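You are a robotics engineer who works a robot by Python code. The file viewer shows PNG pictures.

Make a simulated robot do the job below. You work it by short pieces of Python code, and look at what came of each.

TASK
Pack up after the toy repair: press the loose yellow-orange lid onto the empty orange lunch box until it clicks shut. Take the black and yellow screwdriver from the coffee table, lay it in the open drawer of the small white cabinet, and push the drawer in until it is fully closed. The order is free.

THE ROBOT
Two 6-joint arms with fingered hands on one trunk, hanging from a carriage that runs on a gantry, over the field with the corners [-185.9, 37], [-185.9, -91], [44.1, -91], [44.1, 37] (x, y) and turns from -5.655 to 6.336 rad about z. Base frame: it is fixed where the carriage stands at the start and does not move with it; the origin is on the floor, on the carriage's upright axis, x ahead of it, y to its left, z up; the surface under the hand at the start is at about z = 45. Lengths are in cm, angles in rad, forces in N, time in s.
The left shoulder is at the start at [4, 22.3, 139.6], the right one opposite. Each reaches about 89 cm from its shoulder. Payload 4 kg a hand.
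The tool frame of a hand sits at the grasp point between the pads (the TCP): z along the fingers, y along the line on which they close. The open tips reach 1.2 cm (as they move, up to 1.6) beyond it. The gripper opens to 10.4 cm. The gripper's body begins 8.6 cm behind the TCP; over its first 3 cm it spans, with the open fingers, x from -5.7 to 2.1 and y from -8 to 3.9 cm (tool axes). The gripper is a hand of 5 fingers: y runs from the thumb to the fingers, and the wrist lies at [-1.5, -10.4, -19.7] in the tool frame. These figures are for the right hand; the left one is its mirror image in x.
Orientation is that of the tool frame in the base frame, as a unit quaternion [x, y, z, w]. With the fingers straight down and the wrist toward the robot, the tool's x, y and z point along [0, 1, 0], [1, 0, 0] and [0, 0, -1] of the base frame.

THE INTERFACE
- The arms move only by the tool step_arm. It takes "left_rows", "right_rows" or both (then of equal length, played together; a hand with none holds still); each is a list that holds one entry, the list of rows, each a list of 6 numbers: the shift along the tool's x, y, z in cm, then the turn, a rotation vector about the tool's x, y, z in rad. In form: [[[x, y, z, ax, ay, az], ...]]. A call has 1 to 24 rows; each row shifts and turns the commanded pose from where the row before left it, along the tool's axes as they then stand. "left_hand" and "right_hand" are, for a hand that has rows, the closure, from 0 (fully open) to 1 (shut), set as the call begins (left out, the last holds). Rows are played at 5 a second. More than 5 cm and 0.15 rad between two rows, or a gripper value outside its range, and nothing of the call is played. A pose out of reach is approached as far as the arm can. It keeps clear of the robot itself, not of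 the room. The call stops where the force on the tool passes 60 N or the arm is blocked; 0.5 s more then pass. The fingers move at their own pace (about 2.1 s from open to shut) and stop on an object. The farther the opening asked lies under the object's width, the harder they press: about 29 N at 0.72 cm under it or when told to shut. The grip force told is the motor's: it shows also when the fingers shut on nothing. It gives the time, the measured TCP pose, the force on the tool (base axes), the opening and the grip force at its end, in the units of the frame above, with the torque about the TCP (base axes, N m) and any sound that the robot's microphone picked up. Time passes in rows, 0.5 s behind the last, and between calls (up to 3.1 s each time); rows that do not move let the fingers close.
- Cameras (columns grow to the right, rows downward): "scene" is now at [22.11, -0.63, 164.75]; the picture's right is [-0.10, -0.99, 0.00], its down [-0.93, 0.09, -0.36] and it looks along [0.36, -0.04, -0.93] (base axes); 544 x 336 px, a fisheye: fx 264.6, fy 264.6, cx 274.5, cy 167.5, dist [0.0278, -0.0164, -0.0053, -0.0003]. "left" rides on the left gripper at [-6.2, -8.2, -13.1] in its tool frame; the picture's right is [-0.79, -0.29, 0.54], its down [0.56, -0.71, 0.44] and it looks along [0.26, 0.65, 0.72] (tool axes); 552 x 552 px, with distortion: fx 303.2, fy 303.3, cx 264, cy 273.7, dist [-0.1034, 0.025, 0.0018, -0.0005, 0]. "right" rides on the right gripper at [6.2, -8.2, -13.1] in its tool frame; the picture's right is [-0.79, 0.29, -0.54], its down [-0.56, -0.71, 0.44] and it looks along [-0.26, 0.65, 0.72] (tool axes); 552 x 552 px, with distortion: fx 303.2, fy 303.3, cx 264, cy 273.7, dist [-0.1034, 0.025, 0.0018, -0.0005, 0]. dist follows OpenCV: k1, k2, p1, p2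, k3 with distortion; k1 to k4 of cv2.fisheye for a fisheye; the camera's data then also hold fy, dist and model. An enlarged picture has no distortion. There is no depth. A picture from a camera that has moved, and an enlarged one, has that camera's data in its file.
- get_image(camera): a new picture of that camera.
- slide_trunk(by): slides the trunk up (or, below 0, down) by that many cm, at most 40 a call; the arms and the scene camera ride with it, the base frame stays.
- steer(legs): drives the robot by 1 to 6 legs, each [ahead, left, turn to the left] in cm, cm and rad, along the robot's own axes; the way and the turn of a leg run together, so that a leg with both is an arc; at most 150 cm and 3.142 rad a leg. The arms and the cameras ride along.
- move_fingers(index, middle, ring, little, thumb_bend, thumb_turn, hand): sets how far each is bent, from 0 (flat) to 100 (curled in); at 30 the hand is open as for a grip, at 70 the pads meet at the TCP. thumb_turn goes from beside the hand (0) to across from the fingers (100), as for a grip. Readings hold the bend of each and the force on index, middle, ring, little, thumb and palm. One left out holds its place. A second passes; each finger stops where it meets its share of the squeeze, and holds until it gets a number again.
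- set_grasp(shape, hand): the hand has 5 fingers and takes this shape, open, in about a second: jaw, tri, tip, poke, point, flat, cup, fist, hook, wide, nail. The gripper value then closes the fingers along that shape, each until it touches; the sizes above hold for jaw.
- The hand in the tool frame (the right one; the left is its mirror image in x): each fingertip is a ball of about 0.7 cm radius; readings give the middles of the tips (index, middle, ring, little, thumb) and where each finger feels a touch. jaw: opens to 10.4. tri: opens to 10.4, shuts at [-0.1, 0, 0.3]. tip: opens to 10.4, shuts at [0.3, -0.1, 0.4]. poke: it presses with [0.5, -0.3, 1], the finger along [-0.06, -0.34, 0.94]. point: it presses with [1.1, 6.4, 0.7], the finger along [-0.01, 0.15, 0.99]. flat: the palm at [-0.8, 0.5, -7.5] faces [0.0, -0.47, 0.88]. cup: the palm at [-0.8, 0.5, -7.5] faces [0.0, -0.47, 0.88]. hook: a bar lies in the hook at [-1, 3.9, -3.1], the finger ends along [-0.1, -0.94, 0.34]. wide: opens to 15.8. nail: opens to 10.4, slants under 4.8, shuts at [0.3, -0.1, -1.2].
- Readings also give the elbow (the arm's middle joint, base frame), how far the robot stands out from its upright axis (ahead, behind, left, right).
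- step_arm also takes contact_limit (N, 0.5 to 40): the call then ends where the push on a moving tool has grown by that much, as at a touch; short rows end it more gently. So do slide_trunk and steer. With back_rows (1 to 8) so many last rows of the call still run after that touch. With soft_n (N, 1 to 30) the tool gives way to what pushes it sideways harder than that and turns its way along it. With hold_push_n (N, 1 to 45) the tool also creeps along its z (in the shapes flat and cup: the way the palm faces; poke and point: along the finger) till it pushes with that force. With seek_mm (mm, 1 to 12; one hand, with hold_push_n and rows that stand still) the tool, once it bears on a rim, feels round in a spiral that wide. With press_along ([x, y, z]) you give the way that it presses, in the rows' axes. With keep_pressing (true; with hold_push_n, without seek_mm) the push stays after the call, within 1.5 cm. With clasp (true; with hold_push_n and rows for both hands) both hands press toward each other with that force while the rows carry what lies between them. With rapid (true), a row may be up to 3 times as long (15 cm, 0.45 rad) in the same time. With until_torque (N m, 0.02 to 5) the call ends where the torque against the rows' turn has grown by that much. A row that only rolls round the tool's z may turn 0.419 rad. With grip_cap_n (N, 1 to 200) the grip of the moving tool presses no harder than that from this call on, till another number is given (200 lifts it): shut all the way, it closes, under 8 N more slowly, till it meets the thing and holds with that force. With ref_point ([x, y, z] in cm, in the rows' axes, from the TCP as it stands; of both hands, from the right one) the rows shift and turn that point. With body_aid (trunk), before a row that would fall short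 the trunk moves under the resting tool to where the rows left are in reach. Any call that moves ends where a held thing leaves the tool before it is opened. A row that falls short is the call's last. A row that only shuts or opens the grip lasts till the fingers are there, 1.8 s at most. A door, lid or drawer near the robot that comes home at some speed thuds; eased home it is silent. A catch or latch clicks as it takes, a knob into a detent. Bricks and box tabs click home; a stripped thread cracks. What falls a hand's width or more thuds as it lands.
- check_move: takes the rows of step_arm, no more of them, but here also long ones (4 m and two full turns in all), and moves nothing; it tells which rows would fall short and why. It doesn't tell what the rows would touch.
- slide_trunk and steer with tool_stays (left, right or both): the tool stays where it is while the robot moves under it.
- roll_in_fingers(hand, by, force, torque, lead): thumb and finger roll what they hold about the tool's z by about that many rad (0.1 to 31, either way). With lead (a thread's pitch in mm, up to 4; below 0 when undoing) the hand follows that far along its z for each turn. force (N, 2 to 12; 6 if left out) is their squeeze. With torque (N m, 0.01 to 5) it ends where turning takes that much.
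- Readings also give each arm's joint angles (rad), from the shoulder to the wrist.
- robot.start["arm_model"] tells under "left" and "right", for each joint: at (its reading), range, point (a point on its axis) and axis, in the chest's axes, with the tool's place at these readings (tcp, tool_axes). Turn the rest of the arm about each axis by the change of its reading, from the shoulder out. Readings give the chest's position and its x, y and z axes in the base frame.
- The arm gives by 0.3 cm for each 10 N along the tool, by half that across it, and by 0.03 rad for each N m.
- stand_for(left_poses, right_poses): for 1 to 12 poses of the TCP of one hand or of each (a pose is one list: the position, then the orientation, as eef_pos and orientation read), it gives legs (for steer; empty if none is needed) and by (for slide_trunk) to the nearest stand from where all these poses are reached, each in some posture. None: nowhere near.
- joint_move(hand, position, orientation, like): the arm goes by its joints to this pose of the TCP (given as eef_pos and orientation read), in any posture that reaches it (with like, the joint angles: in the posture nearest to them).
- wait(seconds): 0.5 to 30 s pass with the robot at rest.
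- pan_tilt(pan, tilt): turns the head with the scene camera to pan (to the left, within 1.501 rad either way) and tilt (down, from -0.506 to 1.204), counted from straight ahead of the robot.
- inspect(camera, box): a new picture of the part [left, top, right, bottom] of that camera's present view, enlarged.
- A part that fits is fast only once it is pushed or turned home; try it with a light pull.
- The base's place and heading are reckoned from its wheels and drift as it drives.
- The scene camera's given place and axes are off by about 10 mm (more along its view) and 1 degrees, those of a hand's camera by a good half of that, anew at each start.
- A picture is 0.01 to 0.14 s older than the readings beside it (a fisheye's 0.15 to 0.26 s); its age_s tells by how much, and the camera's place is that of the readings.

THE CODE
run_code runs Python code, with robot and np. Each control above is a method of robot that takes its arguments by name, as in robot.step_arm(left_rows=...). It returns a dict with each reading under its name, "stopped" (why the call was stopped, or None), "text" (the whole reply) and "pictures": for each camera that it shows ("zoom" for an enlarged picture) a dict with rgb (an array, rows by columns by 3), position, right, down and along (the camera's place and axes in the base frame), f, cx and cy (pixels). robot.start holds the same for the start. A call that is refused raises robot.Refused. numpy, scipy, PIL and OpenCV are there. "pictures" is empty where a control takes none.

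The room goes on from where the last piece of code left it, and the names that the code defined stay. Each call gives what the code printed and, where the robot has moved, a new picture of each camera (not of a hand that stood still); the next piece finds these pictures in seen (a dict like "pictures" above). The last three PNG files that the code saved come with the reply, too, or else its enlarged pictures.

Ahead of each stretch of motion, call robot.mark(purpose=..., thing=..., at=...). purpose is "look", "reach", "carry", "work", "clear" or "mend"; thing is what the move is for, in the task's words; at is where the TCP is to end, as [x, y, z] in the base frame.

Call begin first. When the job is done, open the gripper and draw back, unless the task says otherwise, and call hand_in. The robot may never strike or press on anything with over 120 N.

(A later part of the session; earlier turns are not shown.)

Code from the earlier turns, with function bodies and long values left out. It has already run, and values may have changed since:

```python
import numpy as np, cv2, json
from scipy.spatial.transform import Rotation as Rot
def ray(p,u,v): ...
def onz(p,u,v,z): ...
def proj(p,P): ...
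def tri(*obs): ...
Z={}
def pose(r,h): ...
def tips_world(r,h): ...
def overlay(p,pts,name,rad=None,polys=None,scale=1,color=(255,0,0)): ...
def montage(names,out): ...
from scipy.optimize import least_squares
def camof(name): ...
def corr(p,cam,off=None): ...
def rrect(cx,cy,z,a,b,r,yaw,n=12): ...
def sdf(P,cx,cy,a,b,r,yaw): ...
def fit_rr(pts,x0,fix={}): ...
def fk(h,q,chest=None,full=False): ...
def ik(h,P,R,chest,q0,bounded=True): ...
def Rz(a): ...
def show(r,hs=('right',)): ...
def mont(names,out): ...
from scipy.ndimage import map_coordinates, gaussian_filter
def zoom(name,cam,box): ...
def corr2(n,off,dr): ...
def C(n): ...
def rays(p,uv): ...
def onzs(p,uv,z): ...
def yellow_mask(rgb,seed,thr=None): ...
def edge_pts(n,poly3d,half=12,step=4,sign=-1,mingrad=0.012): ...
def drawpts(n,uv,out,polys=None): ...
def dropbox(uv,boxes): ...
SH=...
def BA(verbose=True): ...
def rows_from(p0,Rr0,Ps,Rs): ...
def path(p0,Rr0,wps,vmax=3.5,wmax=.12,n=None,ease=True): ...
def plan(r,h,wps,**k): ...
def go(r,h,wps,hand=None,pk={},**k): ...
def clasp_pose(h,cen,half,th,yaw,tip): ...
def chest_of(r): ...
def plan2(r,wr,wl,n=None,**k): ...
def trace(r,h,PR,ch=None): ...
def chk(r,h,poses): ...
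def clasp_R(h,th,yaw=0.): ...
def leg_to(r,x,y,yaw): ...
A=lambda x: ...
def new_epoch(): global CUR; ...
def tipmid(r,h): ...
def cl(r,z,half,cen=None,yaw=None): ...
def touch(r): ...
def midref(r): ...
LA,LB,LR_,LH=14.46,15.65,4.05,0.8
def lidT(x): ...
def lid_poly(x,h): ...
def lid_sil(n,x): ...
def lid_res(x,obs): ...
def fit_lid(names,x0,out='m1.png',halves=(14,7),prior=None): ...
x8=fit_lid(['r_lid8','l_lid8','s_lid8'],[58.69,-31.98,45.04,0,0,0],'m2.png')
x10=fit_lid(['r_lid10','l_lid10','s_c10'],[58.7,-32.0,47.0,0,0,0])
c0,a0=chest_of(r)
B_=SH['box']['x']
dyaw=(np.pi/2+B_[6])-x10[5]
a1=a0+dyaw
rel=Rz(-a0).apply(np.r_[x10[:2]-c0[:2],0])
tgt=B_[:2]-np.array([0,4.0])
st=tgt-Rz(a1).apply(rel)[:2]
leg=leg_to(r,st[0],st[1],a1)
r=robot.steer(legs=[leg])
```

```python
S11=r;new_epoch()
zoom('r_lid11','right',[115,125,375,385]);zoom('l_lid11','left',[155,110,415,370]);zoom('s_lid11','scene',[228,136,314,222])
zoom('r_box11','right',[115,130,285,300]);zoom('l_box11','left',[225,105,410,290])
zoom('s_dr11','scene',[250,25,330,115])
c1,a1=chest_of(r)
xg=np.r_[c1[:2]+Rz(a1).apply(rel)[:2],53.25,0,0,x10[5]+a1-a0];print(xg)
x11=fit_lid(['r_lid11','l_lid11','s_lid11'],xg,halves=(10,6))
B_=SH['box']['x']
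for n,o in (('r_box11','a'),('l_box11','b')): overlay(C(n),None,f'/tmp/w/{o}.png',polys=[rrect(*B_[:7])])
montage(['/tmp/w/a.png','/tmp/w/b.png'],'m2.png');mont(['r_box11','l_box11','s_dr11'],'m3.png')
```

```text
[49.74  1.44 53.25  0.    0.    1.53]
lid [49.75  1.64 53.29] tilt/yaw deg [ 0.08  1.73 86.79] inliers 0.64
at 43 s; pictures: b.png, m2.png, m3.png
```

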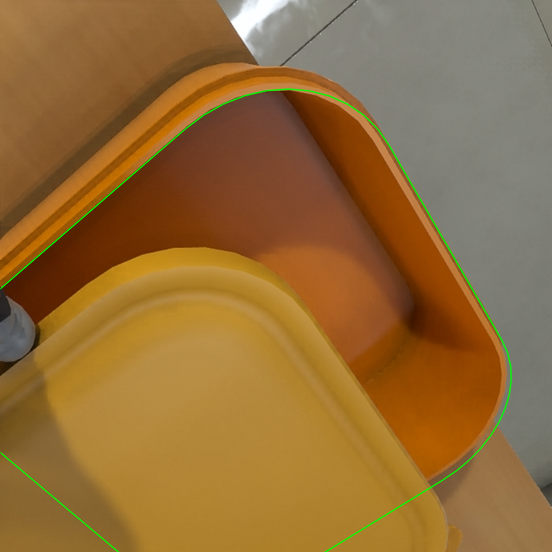

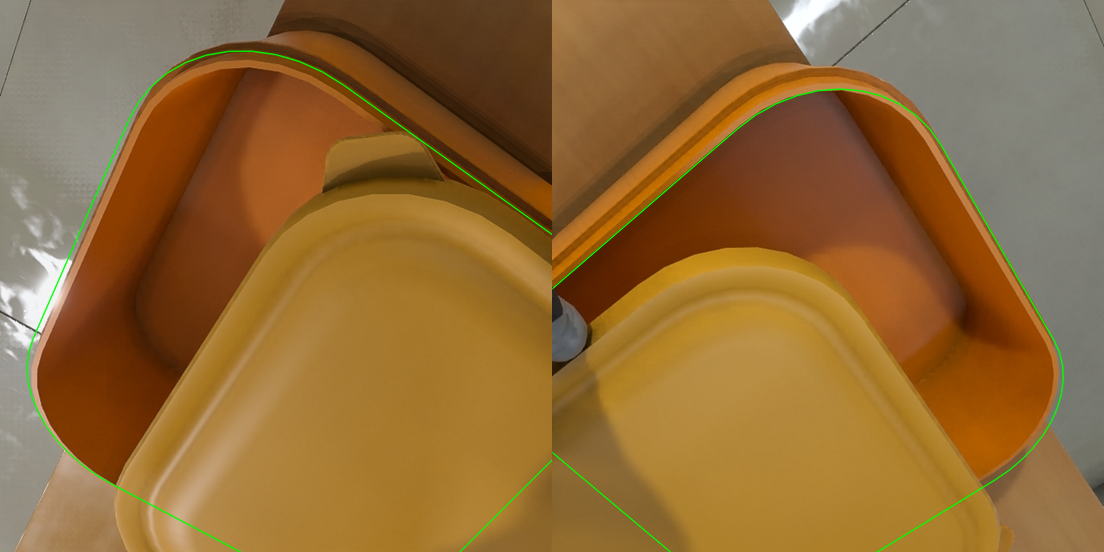

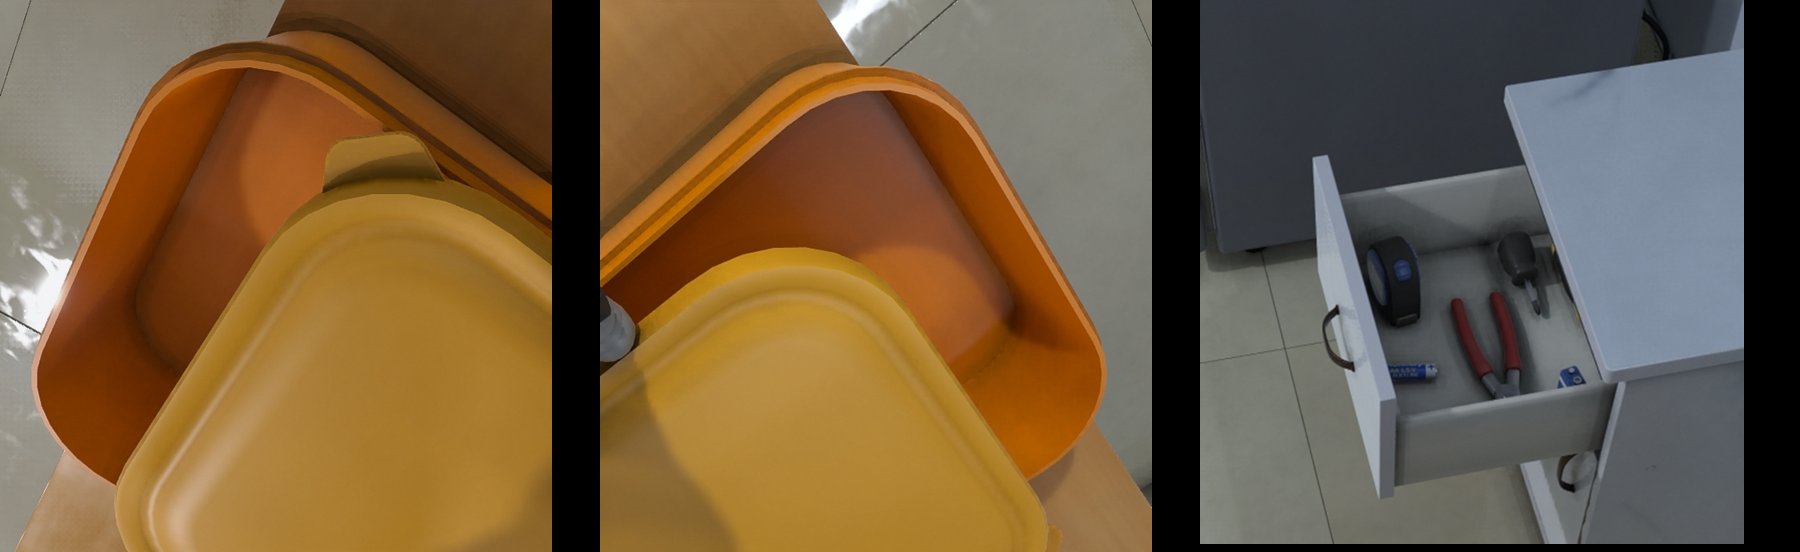

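```python
def edge_pts2(n,poly3d,mode,half=8,step=5,mingrad=None):
    p=C(n);q=proj(p,poly3d);q=np.vstack([q,q[:1]])
    d=np.r_[0,np.cumsum(np.linalg.norm(np.diff(q,axis=0),axis=1))]
    t=np.arange(0,d[-1],step);Q=np.stack([np.interp(t,d,q[:,0]),np.interp(t,d,q[:,1])],1)
    T=np.roll(Q,-1,0)-np.roll(Q,1,0);N=np.stack([T[:,1],-T[:,0]],1);N/=np.linalg.norm(N,axis=1)[:,None]
    if np.mean(np.sum((Q-Q.mean(0))*N,1))<0:N=-N
    a=gaussian_filter(Z[n]['rgb'].astype(float),(.8,.8,0));H,W=a.shape[:2]
    F=np.stack([2*a[...,1]/(a[...,0]+1),a[...,2]/(a[...,0]+1)],-1) if mode=='chroma' else np.log(a[...,1:2]+5)
    s=np.arange(-half,half+.01,.25);out=[]
    for c,nv in zip(Q,N):
        L=c+s[:,None]*nv
        if L.min()<1 or L[:,0].max()>W-2 or L[:,1].max()>H-2: continue
        v=np.stack([map_coordinates(F[...,k],[L[:,1],L[:,0]],order=1) for k in range(F.shape[2])],1)
        g=gaussian_filter(np.gradient(v,.25,axis=0),(2,0))
        g=np.linalg.norm(g,axis=1) if mode=='chroma' else g[:,0]
        i=np.argmax(g)
        if g[i]>(mingrad or .015) and 2<i<len(s)-3: out.append(L[i])
    return np.array(out)
def fit_lid(names,x0,out='m1.png',halves=(10,6)):
    x=np.array(x0,float)
    for half in halves:
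        obs={n:edge_pts2(n,lid_sil(n,x),'chroma',half=half) for n in names}
        s=least_squares(lambda y:lid_res(y,obs),x,loss='cauchy',f_scale=1.);x=s.x
    print('lid',x[:3],'tilt/yaw deg',np.degrees(x[3:]),'inliers',np.mean(np.abs(s.fun)<2).round(2))
    fs=[]
    for i,n in enumerate(names): drawpts(n,obs[n],f'/tmp/w/{i}.png',[lid_sil(n,x)]);fs.append(f'/tmp/w/{i}.png')
    montage(fs,out);return x
x8=fit_lid(['r_lid8','l_lid8','s_lid8'],x8,'/tmp/w/x.png')
x10=fit_lid(['r_lid10','l_lid10','s_c10'],x10,'/tmp/w/x.png')
x11=fit_lid(['r_lid11','l_lid11','s_lid11'],xg)
B_=SH['box']['x'].copy()
def hidden(n,uv,x):
    hull=proj(C(n),lid_sil(n,x)).astype(np.float32)
    return np.array([cv2.pointPolygonTest(hull,(float(u),float(v)),True)>-6 for u,v in uv])
y=np.array([B_[0]-.1,B_[1]-.1,B_[2],B_[6],.17])
for half in (12,7):
    ob={}
    for n in ('r_box11','l_box11'):
        e=edge_pts2(n,rrect(y[0],y[1],y[2],B_[3]-2*y[4],B_[4]-2*y[4],B_[5]-y[4],y[3]),'bright',half=half,mingrad=.03)
        e=e[~hidden(n,e,x11)]
        if n=='r_box11': e=dropbox(e,[(385,100,552,260)])
        ob[n]=e
    f=lambda y:np.concatenate([sdf(onzs(C(n),uv,y[2]),y[0],y[1],B_[3],B_[4],B_[5],y[3])+y[4] for n,uv in ob.items()])/.04
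    s=least_squares(lambda y:np.r_[f(y),(y[4]-.17)/.01],y,loss='cauchy');y=s.x
print('box',y[:3],np.degrees(y[3]),'t',y[4],np.mean(np.abs(s.fun)<2));BX11=y.copy()
for i,n in enumerate(ob): drawpts(n,ob[n],f'/tmp/w/{i}.png',[rrect(y[0],y[1],y[2],B_[3],B_[4],B_[5],y[3])])
montage(['/tmp/w/0.png','/tmp/w/1.png'],'m2.png')
```

```text
lid [ 58.71 -31.98  45.02] tilt/yaw deg [ 0.25 -0.21  0.31] inliers 0.89
lid [ 58.38 -31.97  46.78] tilt/yaw deg [ 0.07 -0.49  0.39] inliers 0.83
lid [49.71  1.63 53.3 ] tilt/yaw deg [-0.11  1.7  87.68] inliers 0.76
box [48.98  5.83 50.51] -0.41051191931578235 t 0.19601367875665032 0.9635761589403974
at 43 s; pictures: 0.png, 1.png, m2.png
```

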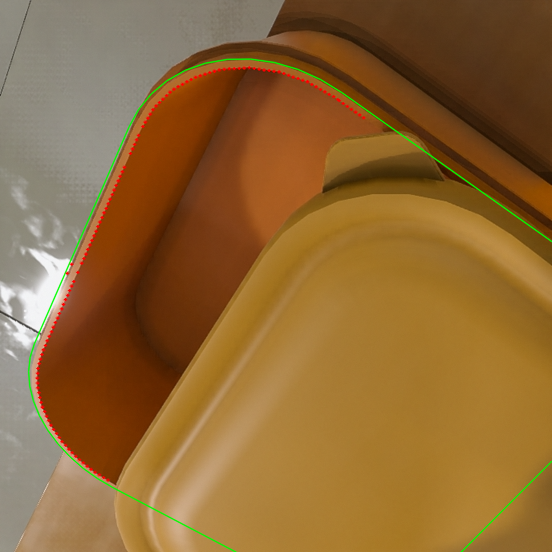

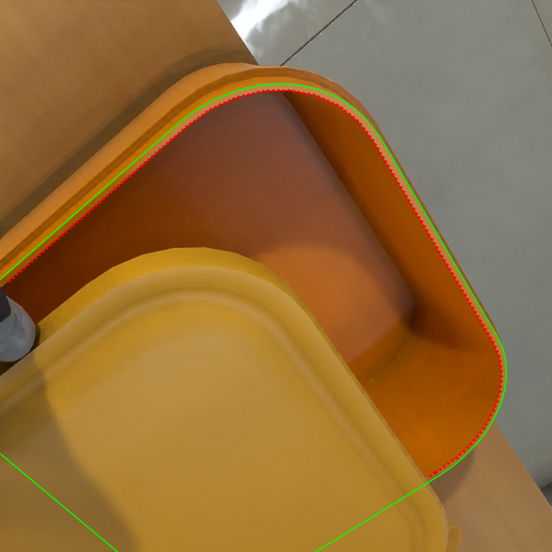

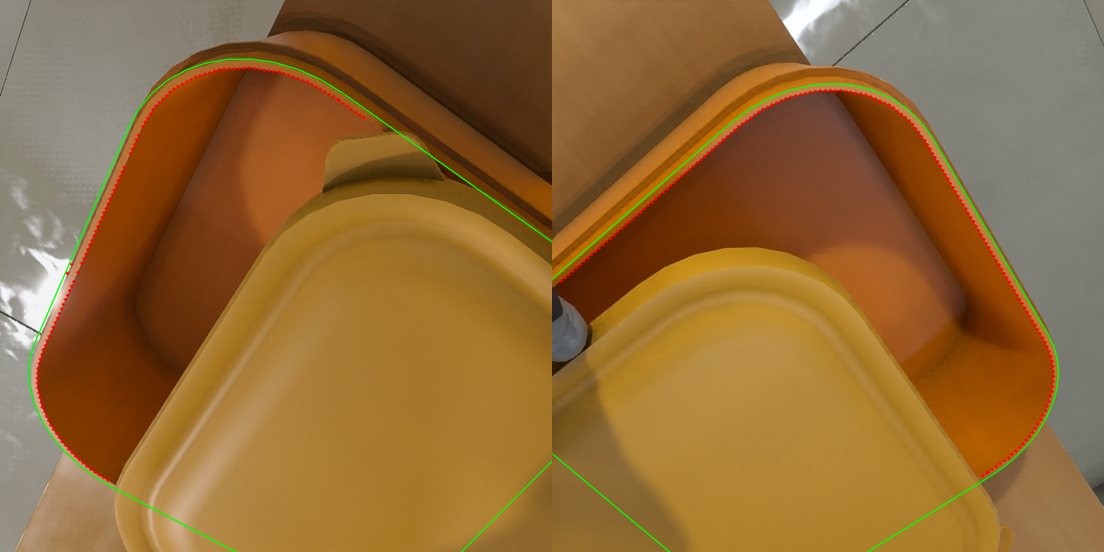

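View /workdir/runs/start0/m1.png

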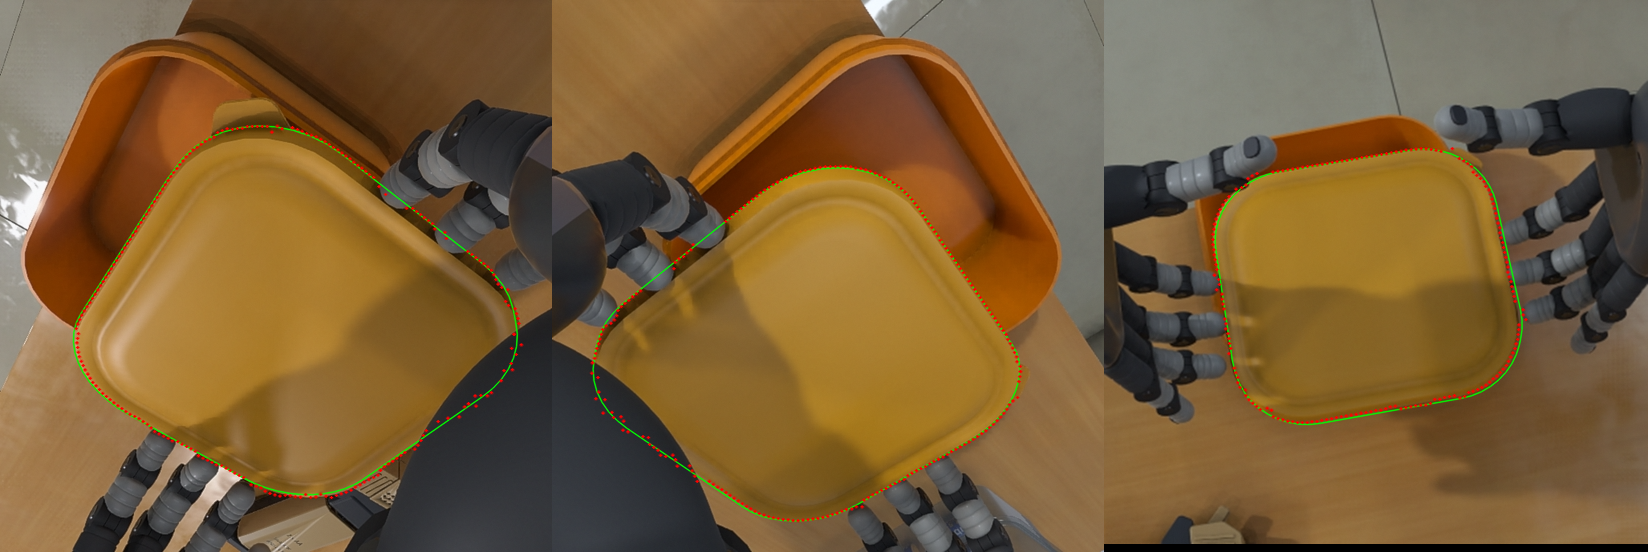

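```python
def rigid_rows(r,xl,xt,n,w=None):
    P0_,Rl0=lidT(xl);P1_,Rl1=lidT(xt);dR=(Rl1*Rl0.inv()).as_rotvec()
    if w is None:
        v=np.ones(n)
        if n>=4: v[0]=v[-1]=.4;v[1]=v[-2]=.8
        w=np.cumsum(v)/v.sum()
    out={}
    for h in ('right','left'):
        p,R=pose(r,h);Ps=[P0_+t*(P1_-P0_)+Rot.from_rotvec(t*dR).apply(p-P0_) for t in w];Rs=[Rot.from_rotvec(t*dR)*R for t in w]
        out[h]=(rows_from(p,R,Ps,Rs),Ps,Rs)
    return out
xt=np.array([BX11[0],BX11[1],53.3,0,np.radians(.3),np.pi/2+BX11[3]])
o=rigid_rows(r,x11,xt,7)
for h in o: print(h,ik(h,o[h][1][-1],o[h][2][-1],chest_of(r),r[h+'_joint angles']))
t=robot.check_move(right_rows=[o['right'][0]],left_rows=[o['left'][0]])['text'];print(t)
assert 'would fall' not in t
robot.mark(purpose='carry',thing='yellow-orange lid',at=[float(v) for v in o['right'][1][-1]-[0,0,3.4]])
r=robot.step_arm(right_rows=[o['right'][0]],left_rows=[o['left'][0]],clasp=True,hold_push_n=5);show(r,('right','left'));touch(r)
assert r['stopped'] is None
r=robot.slide_trunk(by=-1.9,contact_limit=3);show(r,('right','left'));touch(r)
zoom('r_lid12','right',[115,135,375,395]);zoom('l_lid12','left',[155,125,415,385]);zoom('s_lid12','scene',[228,125,314,211])
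x12=fit_lid(['r_lid12','l_lid12','s_lid12'],xt-[0,0,1.9,0,0,0])
mont(['r_lid12','l_lid12','s_lid12'],'m2.png')
```

```text
right (array([ 0.83, -0.13,  0.  ,  0.47,  0.61, -1.46,  1.36]), 5.071072722657919e-12)
left (array([ 0.37, -0.08,  0.  ,  1.27,  0.62, -1.52,  1.83]), 5.29857936802249e-14)
every row is in reach
left fingertips at the last pose, as now bent (base frame): [[40.6, 7.1, 54.2], [40.6, 4.7, 54.2], [40.3, 2.3, 54.5], [38.4, -0.2, 55.7], [44.7, 6.5, 70.7]]
right fingertips at the last pose, as now bent (base frame): [[57.5, 7.0, 54.2], [57.4, 4.6, 54.2], [57.7, 2.2, 54.4], [59.4, -0.4, 55.7], [53.4, 6.4, 70.7]]
stopped: None t 44.9 base [39.33, -48.72, 1.358] chest [39.42, -49.1, 112.29]
right pos [53.78, 6.08, 62.15] q [0.57, 0.54, -0.446, -0.43] F [3.9, 1.3, -0.2] T [0.01, -0.34, 0.04] w 15.56 gf 0.1
  tips [[1.43, 8.49, -1.72], [-0.94, 8.79, -1.63], [-3.39, 8.51, -2.0], [-6.01, 7.86, -3.97], [-0.05, -8.42, -1.42]] ff [0.3, 3.8, 0.0, 0.0, 0.0, 0.1] bend [11.0, 13.0, 10.0, 0.0, 0.0, 96.0]
  joints [0.791, -0.134, 0.0, 0.557, 0.59, -1.491, 1.396]
left pos [44.21, 5.99, 61.98] q [0.564, -0.549, 0.451, -0.421] F [-4.2, 0.1, -0.5] T [-0.02, 0.3, -0.05] w 15.71 gf 0.0
  tips [[-1.4, 8.47, -1.73], [0.94, 8.66, -1.65], [3.36, 8.49, -1.96], [6.05, 7.79, -4.05], [-0.02, -8.51, -1.42]] ff [0.7, 3.5, 0.1, 0.0, 0.0, 0.0] bend [11.0, 14.0, 11.0, 0.0, 0.0, 96.0]
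  joints [0.37, -0.086, 0.0, 1.281, 0.593, -1.525, 1.829]
['left_touch: [[-1.39, 8.36, -1.13], [0.85, 8.75, -1.02], -, -, -]', 'right_touch: [[1.4, 8.41, -1.1], [-1.09, 8.78, -1.01], -, -, -]']
stopped: None t 46.8 base [39.33, -48.71, 1.358] chest [39.31, -49.07, 110.53]
right pos [53.76, 5.9, 60.25] q [0.569, 0.541, -0.448, -0.428] F [4.8, 0.0, -0.8] T [0.02, -0.32, 0.03] w 15.56 gf 0.1
  tips [[1.43, 8.49, -1.72], [-1.01, 8.61, -1.6], [-3.39, 8.51, -2.0], [-6.01, 7.86, -3.97], [-0.05, -8.42, -1.42]] ff [0.3, 3.8, 0.0, 0.0, 0.0, 0.1] bend [12.0, 14.0, 10.0, 0.0, 0.0, 96.0]
  joints [0.798, -0.134, 0.0, 0.538, 0.59, -1.482, 1.391]
left pos [44.32, 6.0, 60.12] q [0.564, -0.549, 0.451, -0.421] F [-3.6, -0.8, -0.1] T [0.0, 0.32, -0.03] w 15.71 gf 0.0
  tips [[-1.4, 8.47, -1.73], [0.94, 8.66, -1.65], [3.36, 8.49, -1.96], [6.05, 7.79, -4.05], [-0.02, -8.51, -1.42]] ff [0.8, 3.4, 0.1, 0.0, 0.0, 0.0] bend [11.0, 14.0, 11.0, 0.0, 0.0, 96.0]
  joints [0.372, -0.084, 0.0, 1.274, 0.595, -1.522, 1.827]
['left_touch: [[-1.39, 8.46, -1.1], [1.01, 8.49, -1.09], -, -, -]', 'right_touch: [-, [-1.02, 8.87, -1.06], -, -, -]']
lid [48.82  5.77 51.43] tilt/yaw deg [-0.45 -0.21 89.37] inliers 0.81
at 47 s; pictures: scene, right, left, 2.png, m1.png, m2.png
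```

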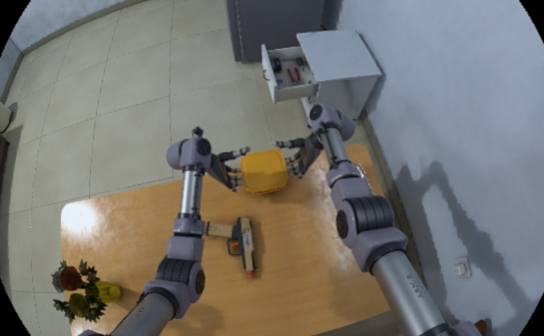

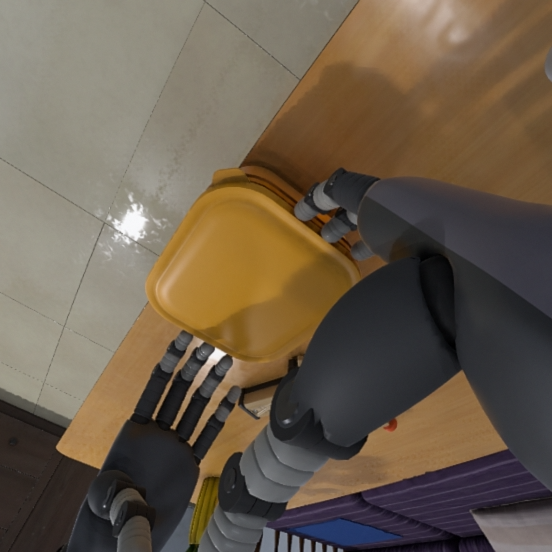

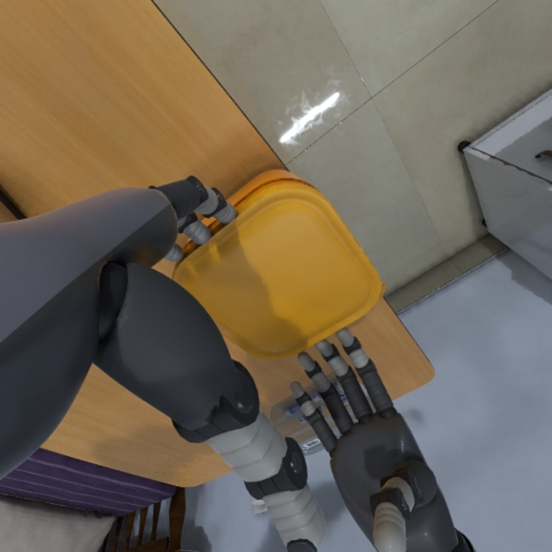

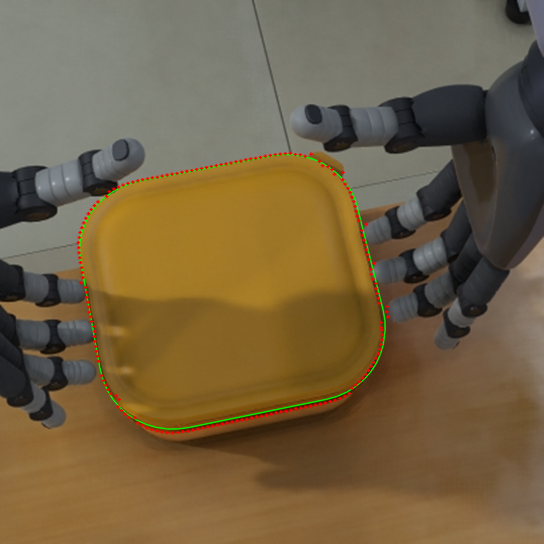

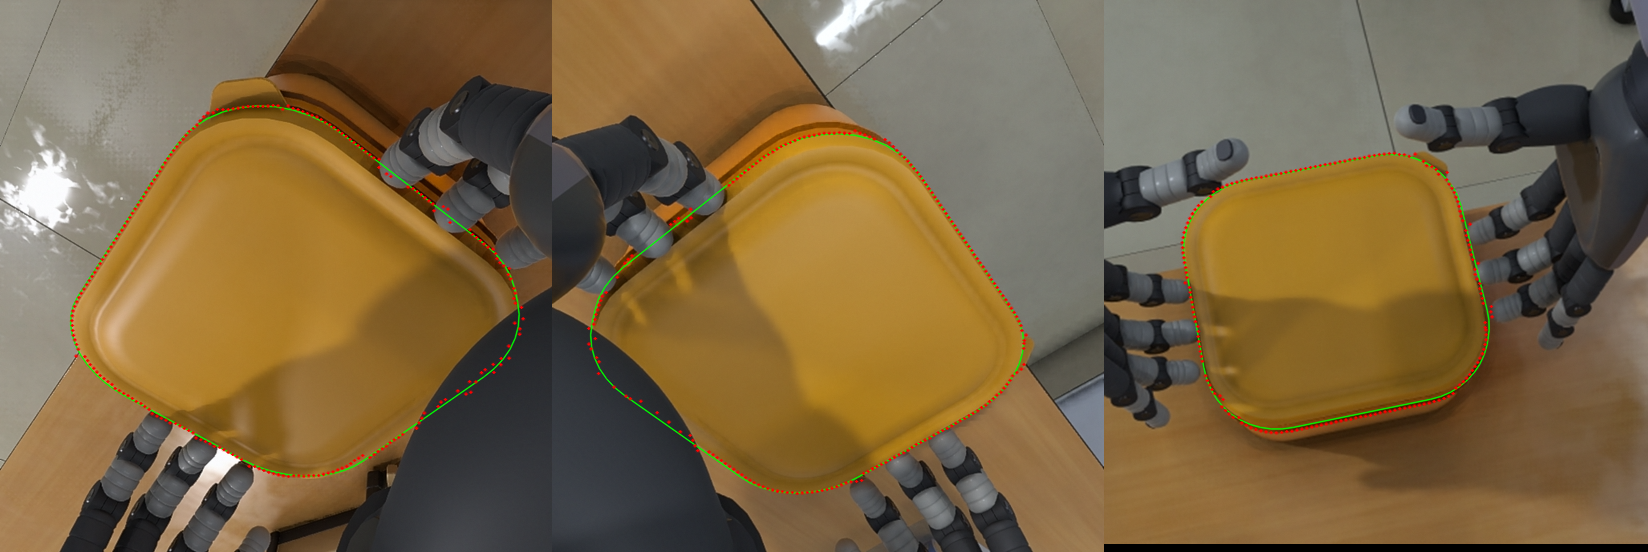

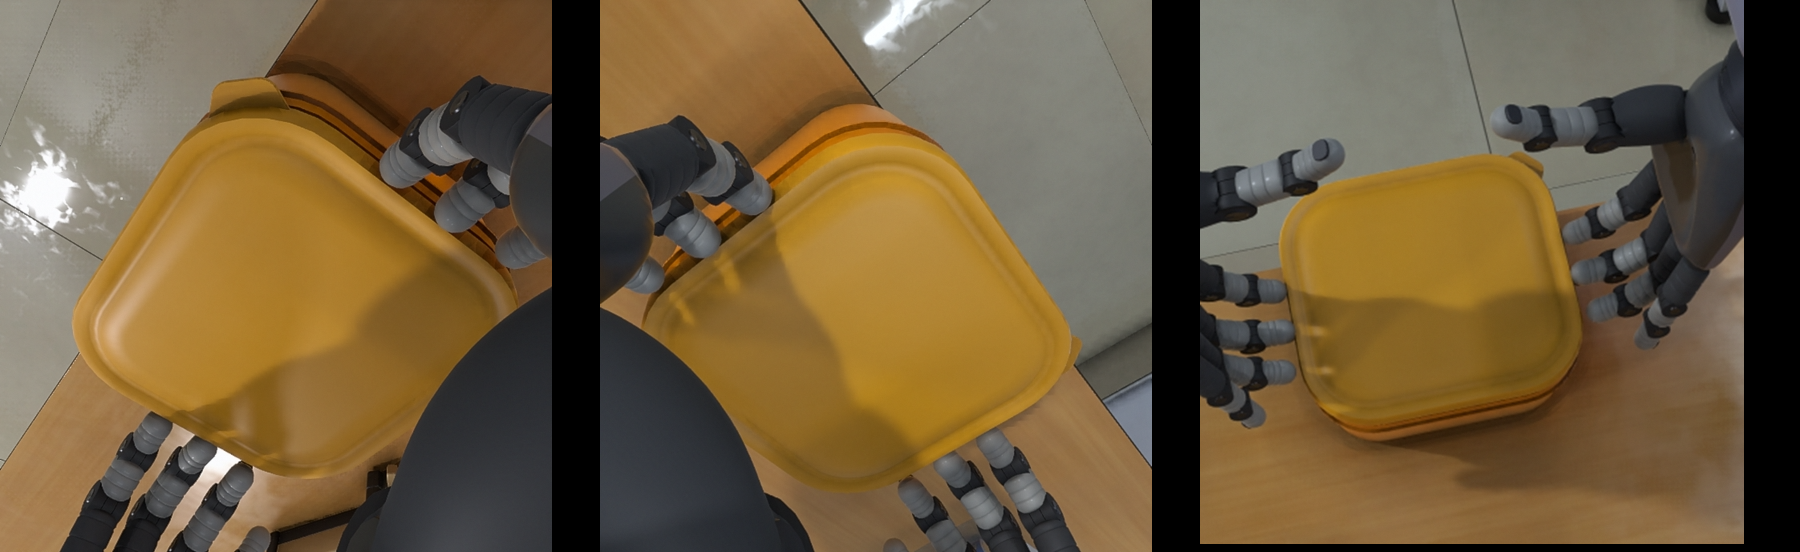

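```python
S12=r
zoom('r_e12','right',[205,150,315,260]);zoom('l_e12','left',[215,150,335,270])
def ledge(y,e,d): return rrect(y[0],y[1],y[2]-d,B_[3]+2*e,B_[4]+2*e,B_[5]+e,y[3])
def led_res(y,e,d,ob): return np.concatenate([sdf(onzs(C(n),uv,y[2]-d),y[0],y[1],B_[3],B_[4],B_[5],y[3])-e for n,uv in ob.items()])
ed=np.array([.25,.7])
keep={'r_box11':[(175,0,552,230)],'l_box11':[(0,0,350,260)]}
def keepbox(uv,boxes):
    k=np.zeros(len(uv),bool)
    for l,t,r_,b in boxes: k|=(uv[:,0]>l)&(uv[:,0]<r_)&(uv[:,1]>t)&(uv[:,1]<b)
    return uv[k]
for half in (10,5):
    ob={n:keepbox(edge_pts2(n,ledge(BX11,*ed),'bright',half=half,mingrad=.02),keep[n]) for n in keep}
    s=least_squares(lambda v:led_res(BX11,v[0],v[1],ob)/.03,ed,loss='cauchy');ed=s.x
print('ledge',ed,np.mean(np.abs(s.fun)<2))
for i,n in enumerate(ob): drawpts(n,ob[n],f'/tmp/w/{i}.png',[ledge(BX11,*ed)])
montage(['/tmp/w/0.png','/tmp/w/1.png'],'m1.png')
for i,n in enumerate(('r_e12','l_e12','s_lid12')): overlay(C(n),None,f'/tmp/w/{i}.png',polys=[ledge(BX11,*ed),lid_sil(n,x12)])
montage(['/tmp/w/0.png','/tmp/w/1.png','/tmp/w/2.png'],'m2.png');mont(['r_e12','l_e12'],'m3.png')
```

```text
ledge [0.2 0.6] 0.9823529411764705
at 47 s; pictures: 2.png, m2.png, m3.png
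```

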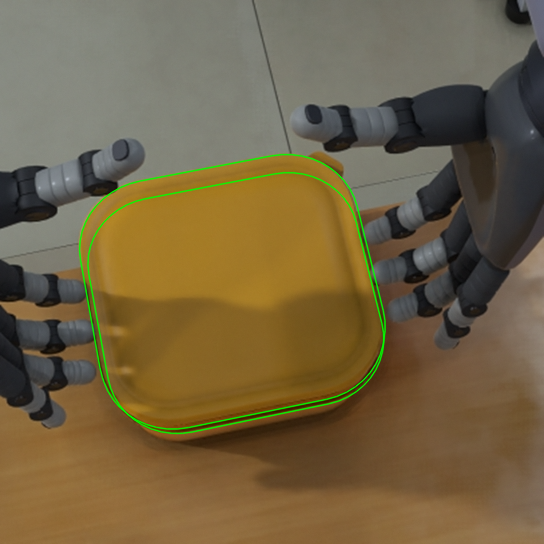

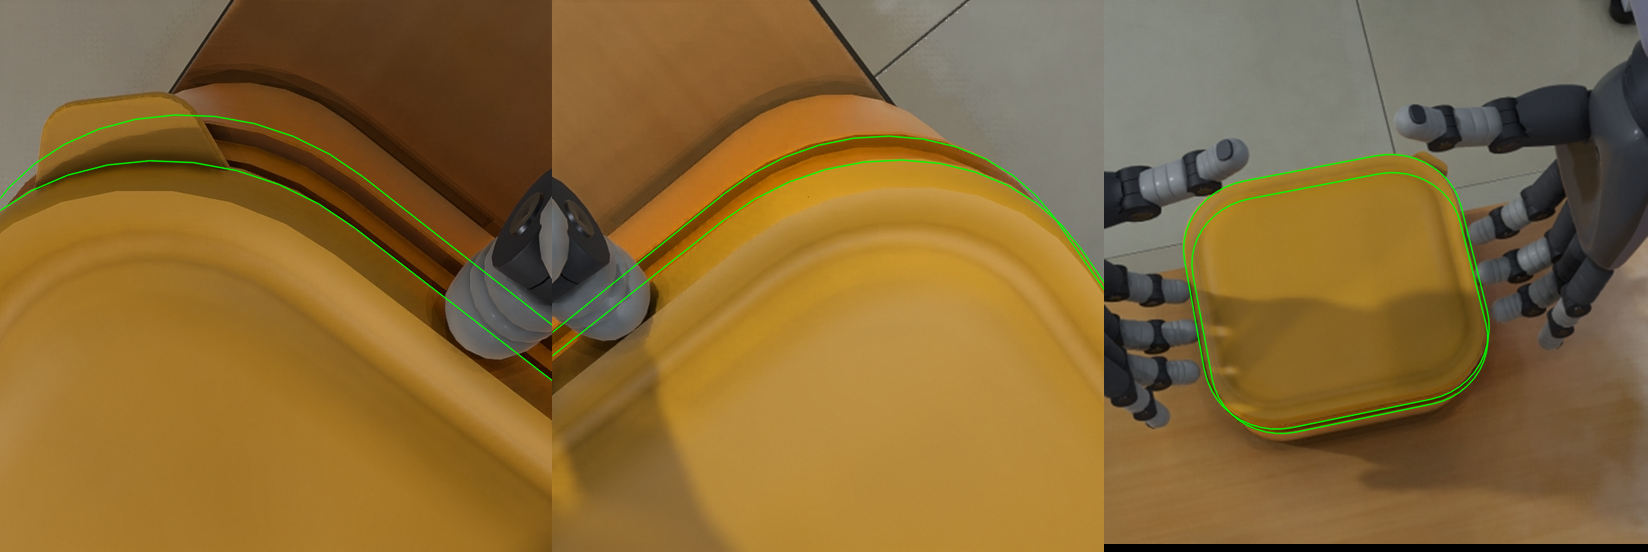

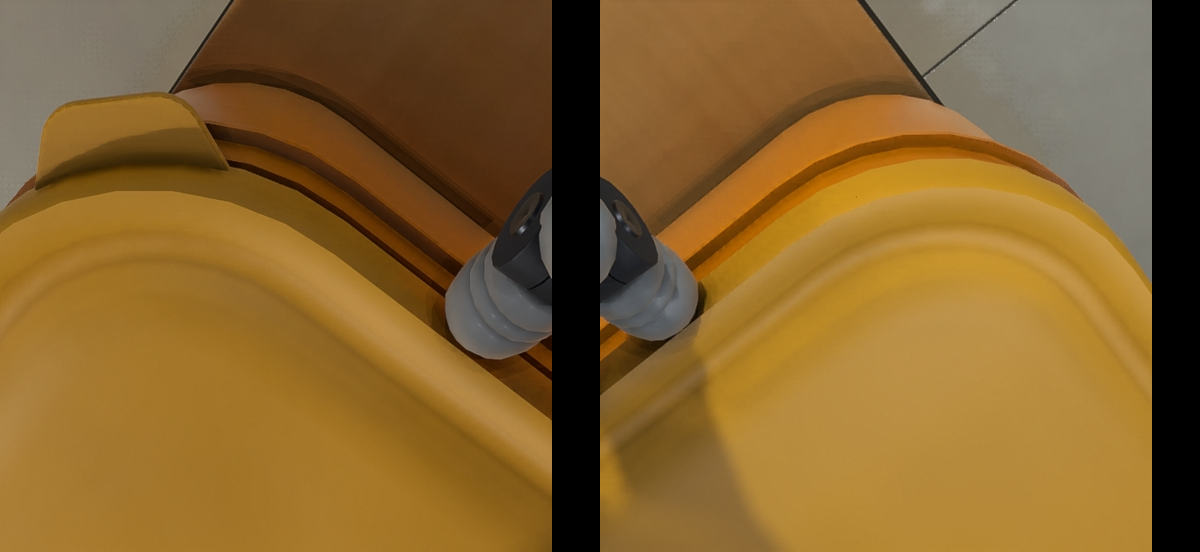

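```python
y=BX11.copy();keep={'r_e12':[(215,100,440,300)],'l_e12':[(90,100,470,260)]}
for half in (14,6):
    ob={n:keepbox(edge_pts2(n,ledge(y,*ed),'bright',half=half,mingrad=.02),keep[n]) for n in keep}
    s=least_squares(lambda v:np.r_[led_res(np.r_[v,BX11[3]],*ed,ob)/.03,(v[2]-BX11[2])/.03],y[:3],loss='cauchy');y[:3]=s.x
print('box in these pictures',y[:3],np.mean(np.abs(s.fun)<2),'lid',x12[:3])
d=y[:2]-x12[:2];print(d)
assert np.linalg.norm(d)<.3
x1=x12+[d[0],d[1],-.5,0,0,0];x1[5]=np.pi/2+BX11[3];x1[3]=x12[3]*.5
Ps={};
rows={}
for h in ('right','left'):
    o=rigid_rows(r,x12,x1,2)[h];rows[h]=o[0]
    dn=[float(v) for v in np.r_[o[2][-1].inv().apply([0,0,-.15]),0,0,0]]
    rows[h]+=[dn]*8
t=robot.check_move(right_rows=[rows['right']],left_rows=[rows['left']])['text'];print(t)
assert 'would fall' not in t
robot.mark(purpose='carry',thing='yellow-orange lid',at=[53.85,5.95,58.8])
r=robot.step_arm(right_rows=[rows['right']],left_rows=[rows['left']],contact_limit=2);show(r,('right','left'));touch(r)
zoom('r_lid13','right',[115,135,375,395]);zoom('l_lid13','left',[155,125,415,385]);zoom('s_lid13','scene',[228,125,314,211])
x13=fit_lid(['r_lid13','l_lid13','s_lid13'],x12+[d[0],d[1],r['right_eef_pos'][2]-S12['right_eef_pos'][2],0,0,0])
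zoom('r_e13','right',[205,150,315,260]);zoom('l_e13','left',[215,150,335,270]);zoom('s_e13','scene',[238,160,296,210])
mont(['r_e13','l_e13','s_e13'],'m2.png')
```

```text
box in these pictures [48.89  5.81 50.63] 0.9928571428571429 lid [48.82  5.77 51.43]
[0.07 0.04]
right hand would fall short: row 10 (row 10: the arm is stretched; short by 0.4 cm and 0.0 rad; the last pose is in reach with the trunk moved by -10.0 cm; with body_aid the robot looks for a place from which the rows are in reach)
left fingertips at the last pose, as now bent (base frame): [[41.0, 7.1, 50.6], [41.1, 4.7, 50.6], [40.8, 2.3, 50.9], [38.9, -0.2, 52.1], [45.2, 6.5, 67.1]]
right fingertips at the last pose, as now bent (base frame): [[57.2, 7.1, 50.5], [57.1, 4.7, 50.5], [57.5, 2.3, 50.7], [59.2, -0.3, 52.1], [53.2, 6.4, 67.0]]
Traceback (most recent call last):
  File "code45", line 17, in <module>
    assert 'would fall' not in t
           ^^^^^^^^^^^^^^^^^^^^^
AssertionError
at 47 s; pictures: scene
```

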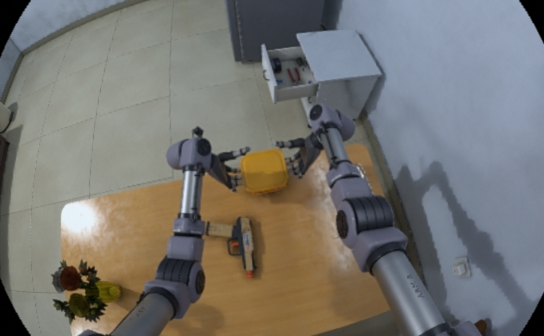

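```python
robot.mark(purpose='carry',thing='yellow-orange lid',at=[53.8,5.9,58.8])
r=robot.slide_trunk(by=-1.5,contact_limit=2);show(r,('right','left'));touch(r);print(r['text'][-500:])
zoom('r_lid13','right',[115,135,375,395]);zoom('l_lid13','left',[155,125,415,385]);zoom('s_lid13','scene',[228,125,314,211])
x13=fit_lid(['r_lid13','l_lid13','s_lid13'],x12+[0,0,r['right_eef_pos'][2]-S12['right_eef_pos'][2],0,0,0])
zoom('r_e13','right',[205,150,315,260]);zoom('l_e13','left',[215,150,335,270]);zoom('s_e13','scene',[238,160,296,210])
mont(['r_e13','l_e13','s_e13'],'m2.png')
```

```text
stopped: None t 48.5 base [39.33, -48.71, 1.358] chest [39.46, -49.07, 108.98]
right pos [53.78, 6.0, 58.77] q [0.57, 0.541, -0.447, -0.427] F [5.4, -0.4, 0.0] T [-0.03, -0.33, 0.07] w 15.56 gf 0.1
  tips [[1.43, 8.49, -1.72], [-1.01, 8.61, -1.6], [-3.39, 8.51, -2.0], [-6.01, 7.86, -3.97], [-0.05, -8.42, -1.42]] ff [0.1, 4.0, 0.0, 0.0, 0.0, 0.0] bend [12.0, 14.0, 10.0, 0.0, 0.0, 96.0]
  joints [0.801, -0.134, 0.0, 0.531, 0.59, -1.478, 1.391]
left pos [44.16, 6.11, 58.69] q [0.564, -0.549, 0.452, -0.42] F [-4.3, 0.3, 0.8] T [-0.03, 0.38, -0.02] w 15.72 gf 0.0
  tips [[-1.39, 8.41, -1.59], [0.94, 8.66, -1.65], [3.36, 8.49, -1.96], [6.05, 7.79, -4.05], [-0.02, -8.51, -1.42]] ff [1.0, 3.4, 0.0, 0.0, 0.0, 0.1] bend [12.0, 14.0, 11.0, 0.0, 0.0, 96.0]
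  joints [0.372, -0.084, 0.0, 1.274, 0.595, -1.522, 1.827]
['left_touch: [[-1.37, 8.28, -1.12], [1.0, 8.56, -1.06], -, -, -]', 'right_touch: [-, [-1.12, 8.77, -1.03], -, -, -]']
 8.61, -1.6], [-3.39, 8.51, -2.0], [-6.01, 7.86, -3.97], [-0.05, -8.42, -1.42]]
right_touch: [-, [-1.12, 8.77, -1.03], -, -, -]
right_joint angles: [0.801, -0.134, 0.0, 0.531, 0.59, -1.478, 1.391]
right_elbow: [63.08, -23.11, 87.15]
trunk travel left (down, up): [-26.1, 53.9]
robot x, y, heading: [39.33, -48.71, 1.358]
stands out: [67.8, 9.4, 28.3, 28.5]
chest position: [39.46, -49.07, 108.98]
chest axes: [[0.214, 0.9768, 0.0], [-0.9768, 0.214, 0.0], [0.0, 0.0, 1.0]]
head pan, tilt: [0.0, 1.199]
lid [48.85  5.86 49.92] tilt/yaw deg [-0.15  0.2  89.39] inliers 0.79
at 48 s; pictures: scene, right, left, 2.png, m1.png, m2.png
```

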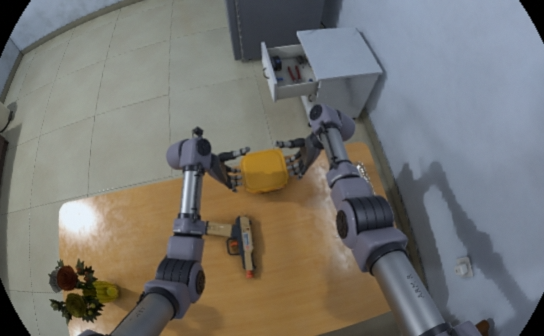

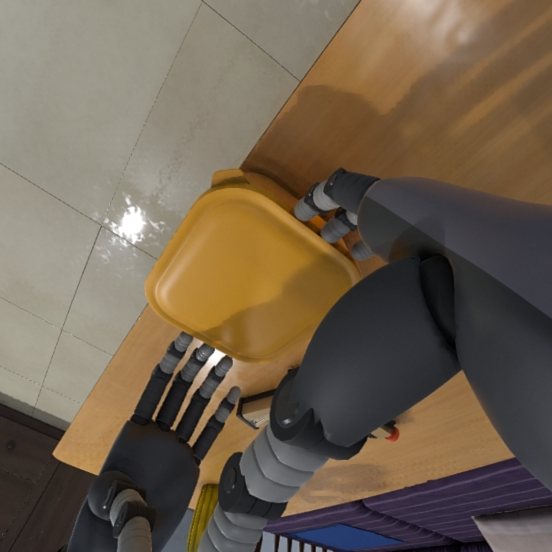

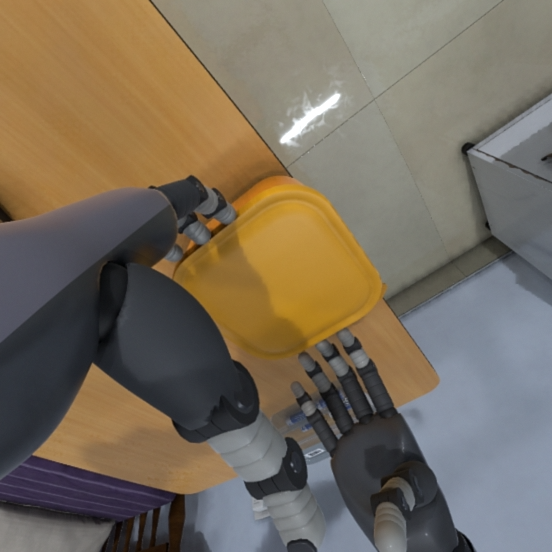

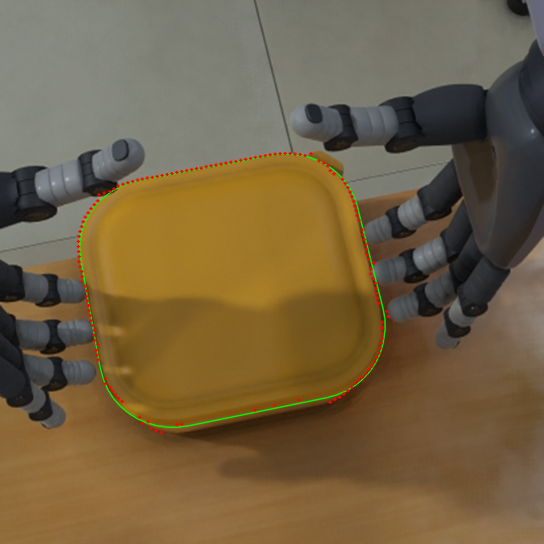

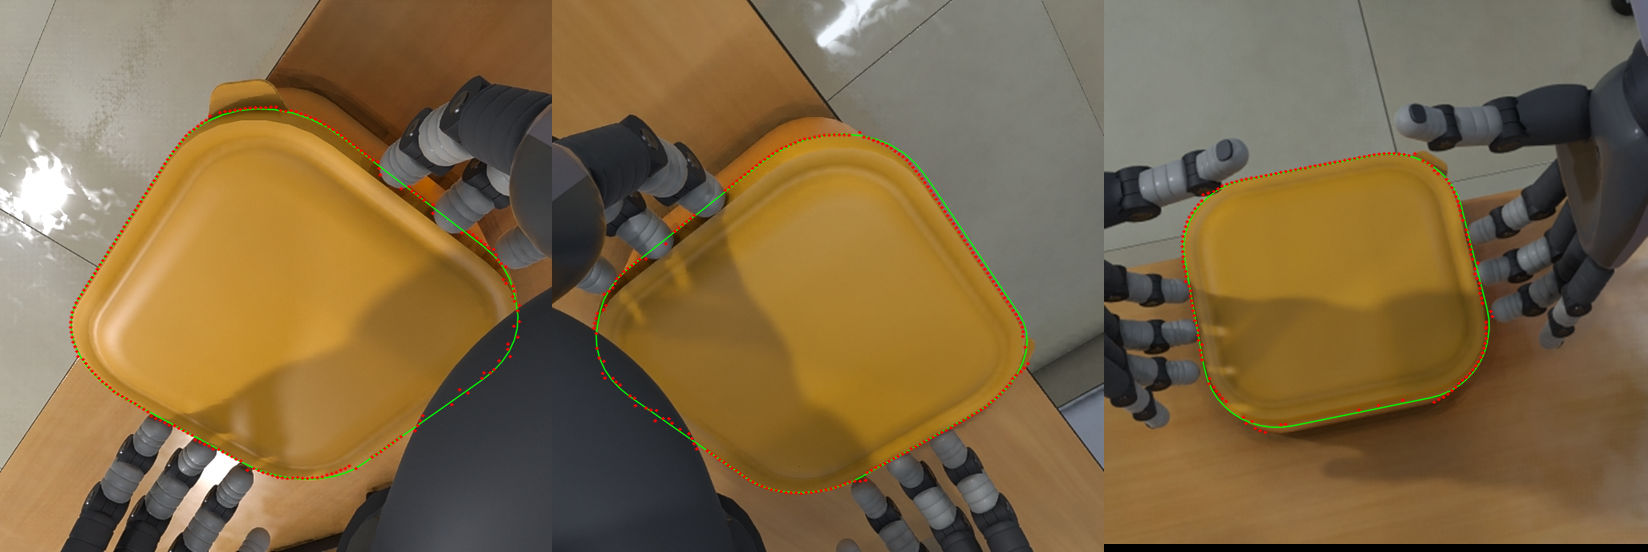

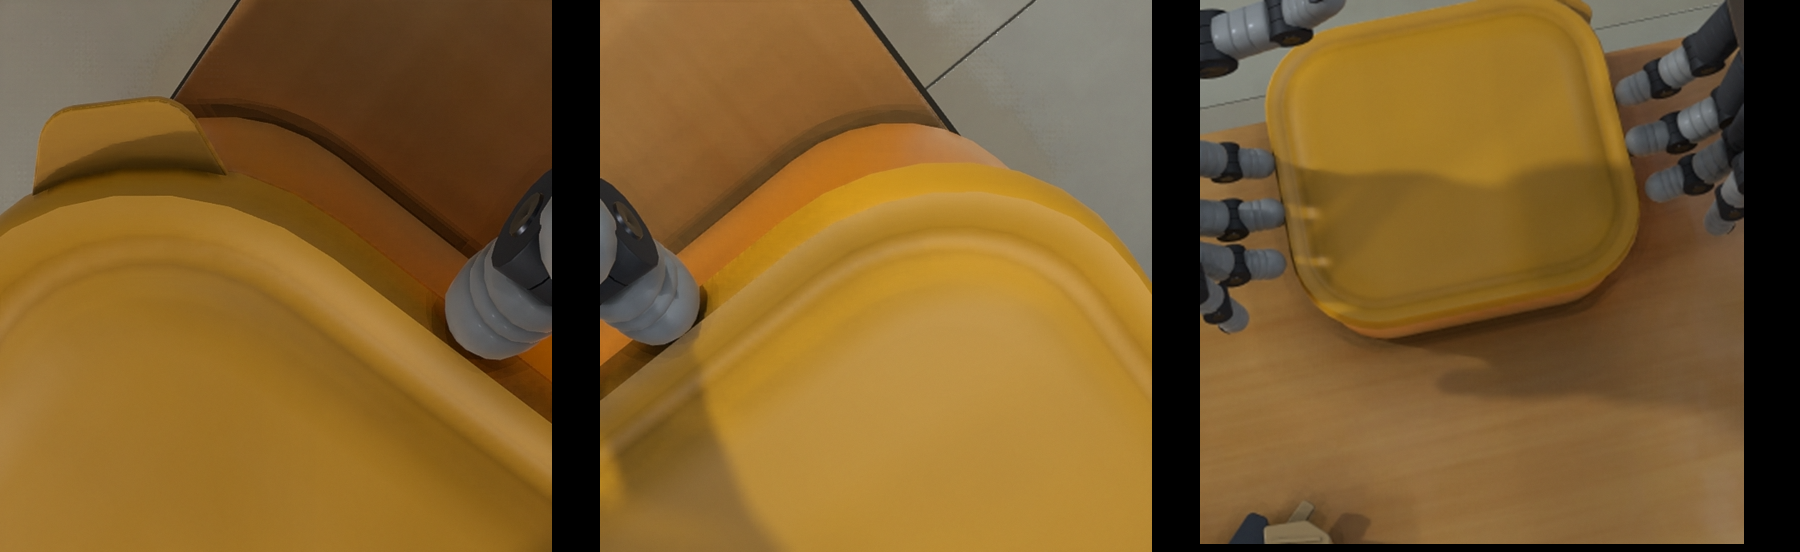

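```python
S13=r
ax=Rz(x13[5]).apply([0,1,0])   # along the lid's long side, toward the left hand
W={}
for h,sg in (('right',-1),('left',1)):
    p,R=pose(r,h);u=ax*sg;up=np.array([0,0,1.])
    Ps=[p+u*a+up*b for a,b in ((.35,0),(.7,.25),(.8,1.0),(.5,1.8),(-.3,2.2),(-1.2,2.15),(-1.7,1.8))]
    W[h]=rows_from(p,R,Ps,[R]*len(Ps))
t=robot.check_move(right_rows=[W['right']],left_rows=[W['left']])['text'];print(t)
assert 'would fall' not in t
robot.mark(purpose='reach',thing='yellow-orange lid',at=[float(v) for v in pose(r,'right')[0]+ax*1.7+[0,0,1.8]])
r=robot.step_arm(right_rows=[W['right']],left_rows=[W['left']]);show(r,('right','left'));touch(r)
print(tips_world(r,'right')[:3]);print(tips_world(r,'left')[:3])
zoom('r_lid14','right',[115,115,375,375]);zoom('l_lid14','left',[155,105,415,365]);zoom('s_lid14','scene',[228,125,314,211])
x14=fit_lid(['r_lid14','l_lid14','s_lid14'],x13)
```

```text
every row is in reach
left fingertips at the last pose, as now bent (base frame): [[42.6, 7.1, 52.7], [42.6, 4.7, 52.6], [42.3, 2.3, 52.9], [40.4, -0.2, 54.2], [46.7, 6.4, 69.2]]
right fingertips at the last pose, as now bent (base frame): [[55.4, 7.0, 52.6], [55.3, 4.6, 52.6], [55.7, 2.2, 52.8], [57.4, -0.4, 54.1], [51.4, 6.4, 69.1]]
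stopped: None t 50.2 base [39.33, -48.71, 1.358] chest [39.44, -49.06, 108.97]
right pos [51.71, 5.98, 60.57] q [0.565, 0.539, -0.451, -0.432] F [0.6, 0.4, -0.7] T [0.02, 0.01, 0.05] w 15.55 gf 0.0
  tips [[1.43, 8.49, -1.72], [-1.01, 8.61, -1.6], [-3.39, 8.51, -2.0], [-6.01, 7.86, -3.97], [-0.05, -8.42, -1.42]] ff [0.1, 0.1, 0.0, 0.0, 0.0, 0.1] bend [12.0, 14.0, 10.0, 0.0, 0.0, 96.0]
  joints [0.724, -0.169, 0.0, 0.728, 0.569, -1.569, 1.471]
left pos [46.07, 6.08, 60.51] q [0.561, -0.546, 0.455, -0.425] F [0.3, 0.3, -0.3] T [0.0, 0.0, -0.04] w 15.71 gf 0.1
  tips [[-1.44, 8.54, -1.59], [0.94, 8.66, -1.65], [3.36, 8.49, -1.96], [6.05, 7.79, -4.05], [-0.02, -8.51, -1.42]] ff [0.1, 0.1, 0.0, 0.0, 0.1, 0.1] bend [11.0, 14.0, 11.0, 0.0, 0.0, 96.0]
  joints [0.375, -0.124, 0.0, 1.319, 0.569, -1.552, 1.862]
[]
[[55.27  7.02 52.61]
 [55.15  4.58 52.58]
 [55.49  2.2  52.86]]
[[42.61  7.18 52.49]
 [42.5   4.8  52.5 ]
 [42.21  2.4  52.84]]
lid [48.91  5.8  49.92] tilt/yaw deg [-0.28 -0.2  89.77] inliers 0.71
at 50 s; pictures: scene, right, left, 1.png, 2.png, m1.png
```

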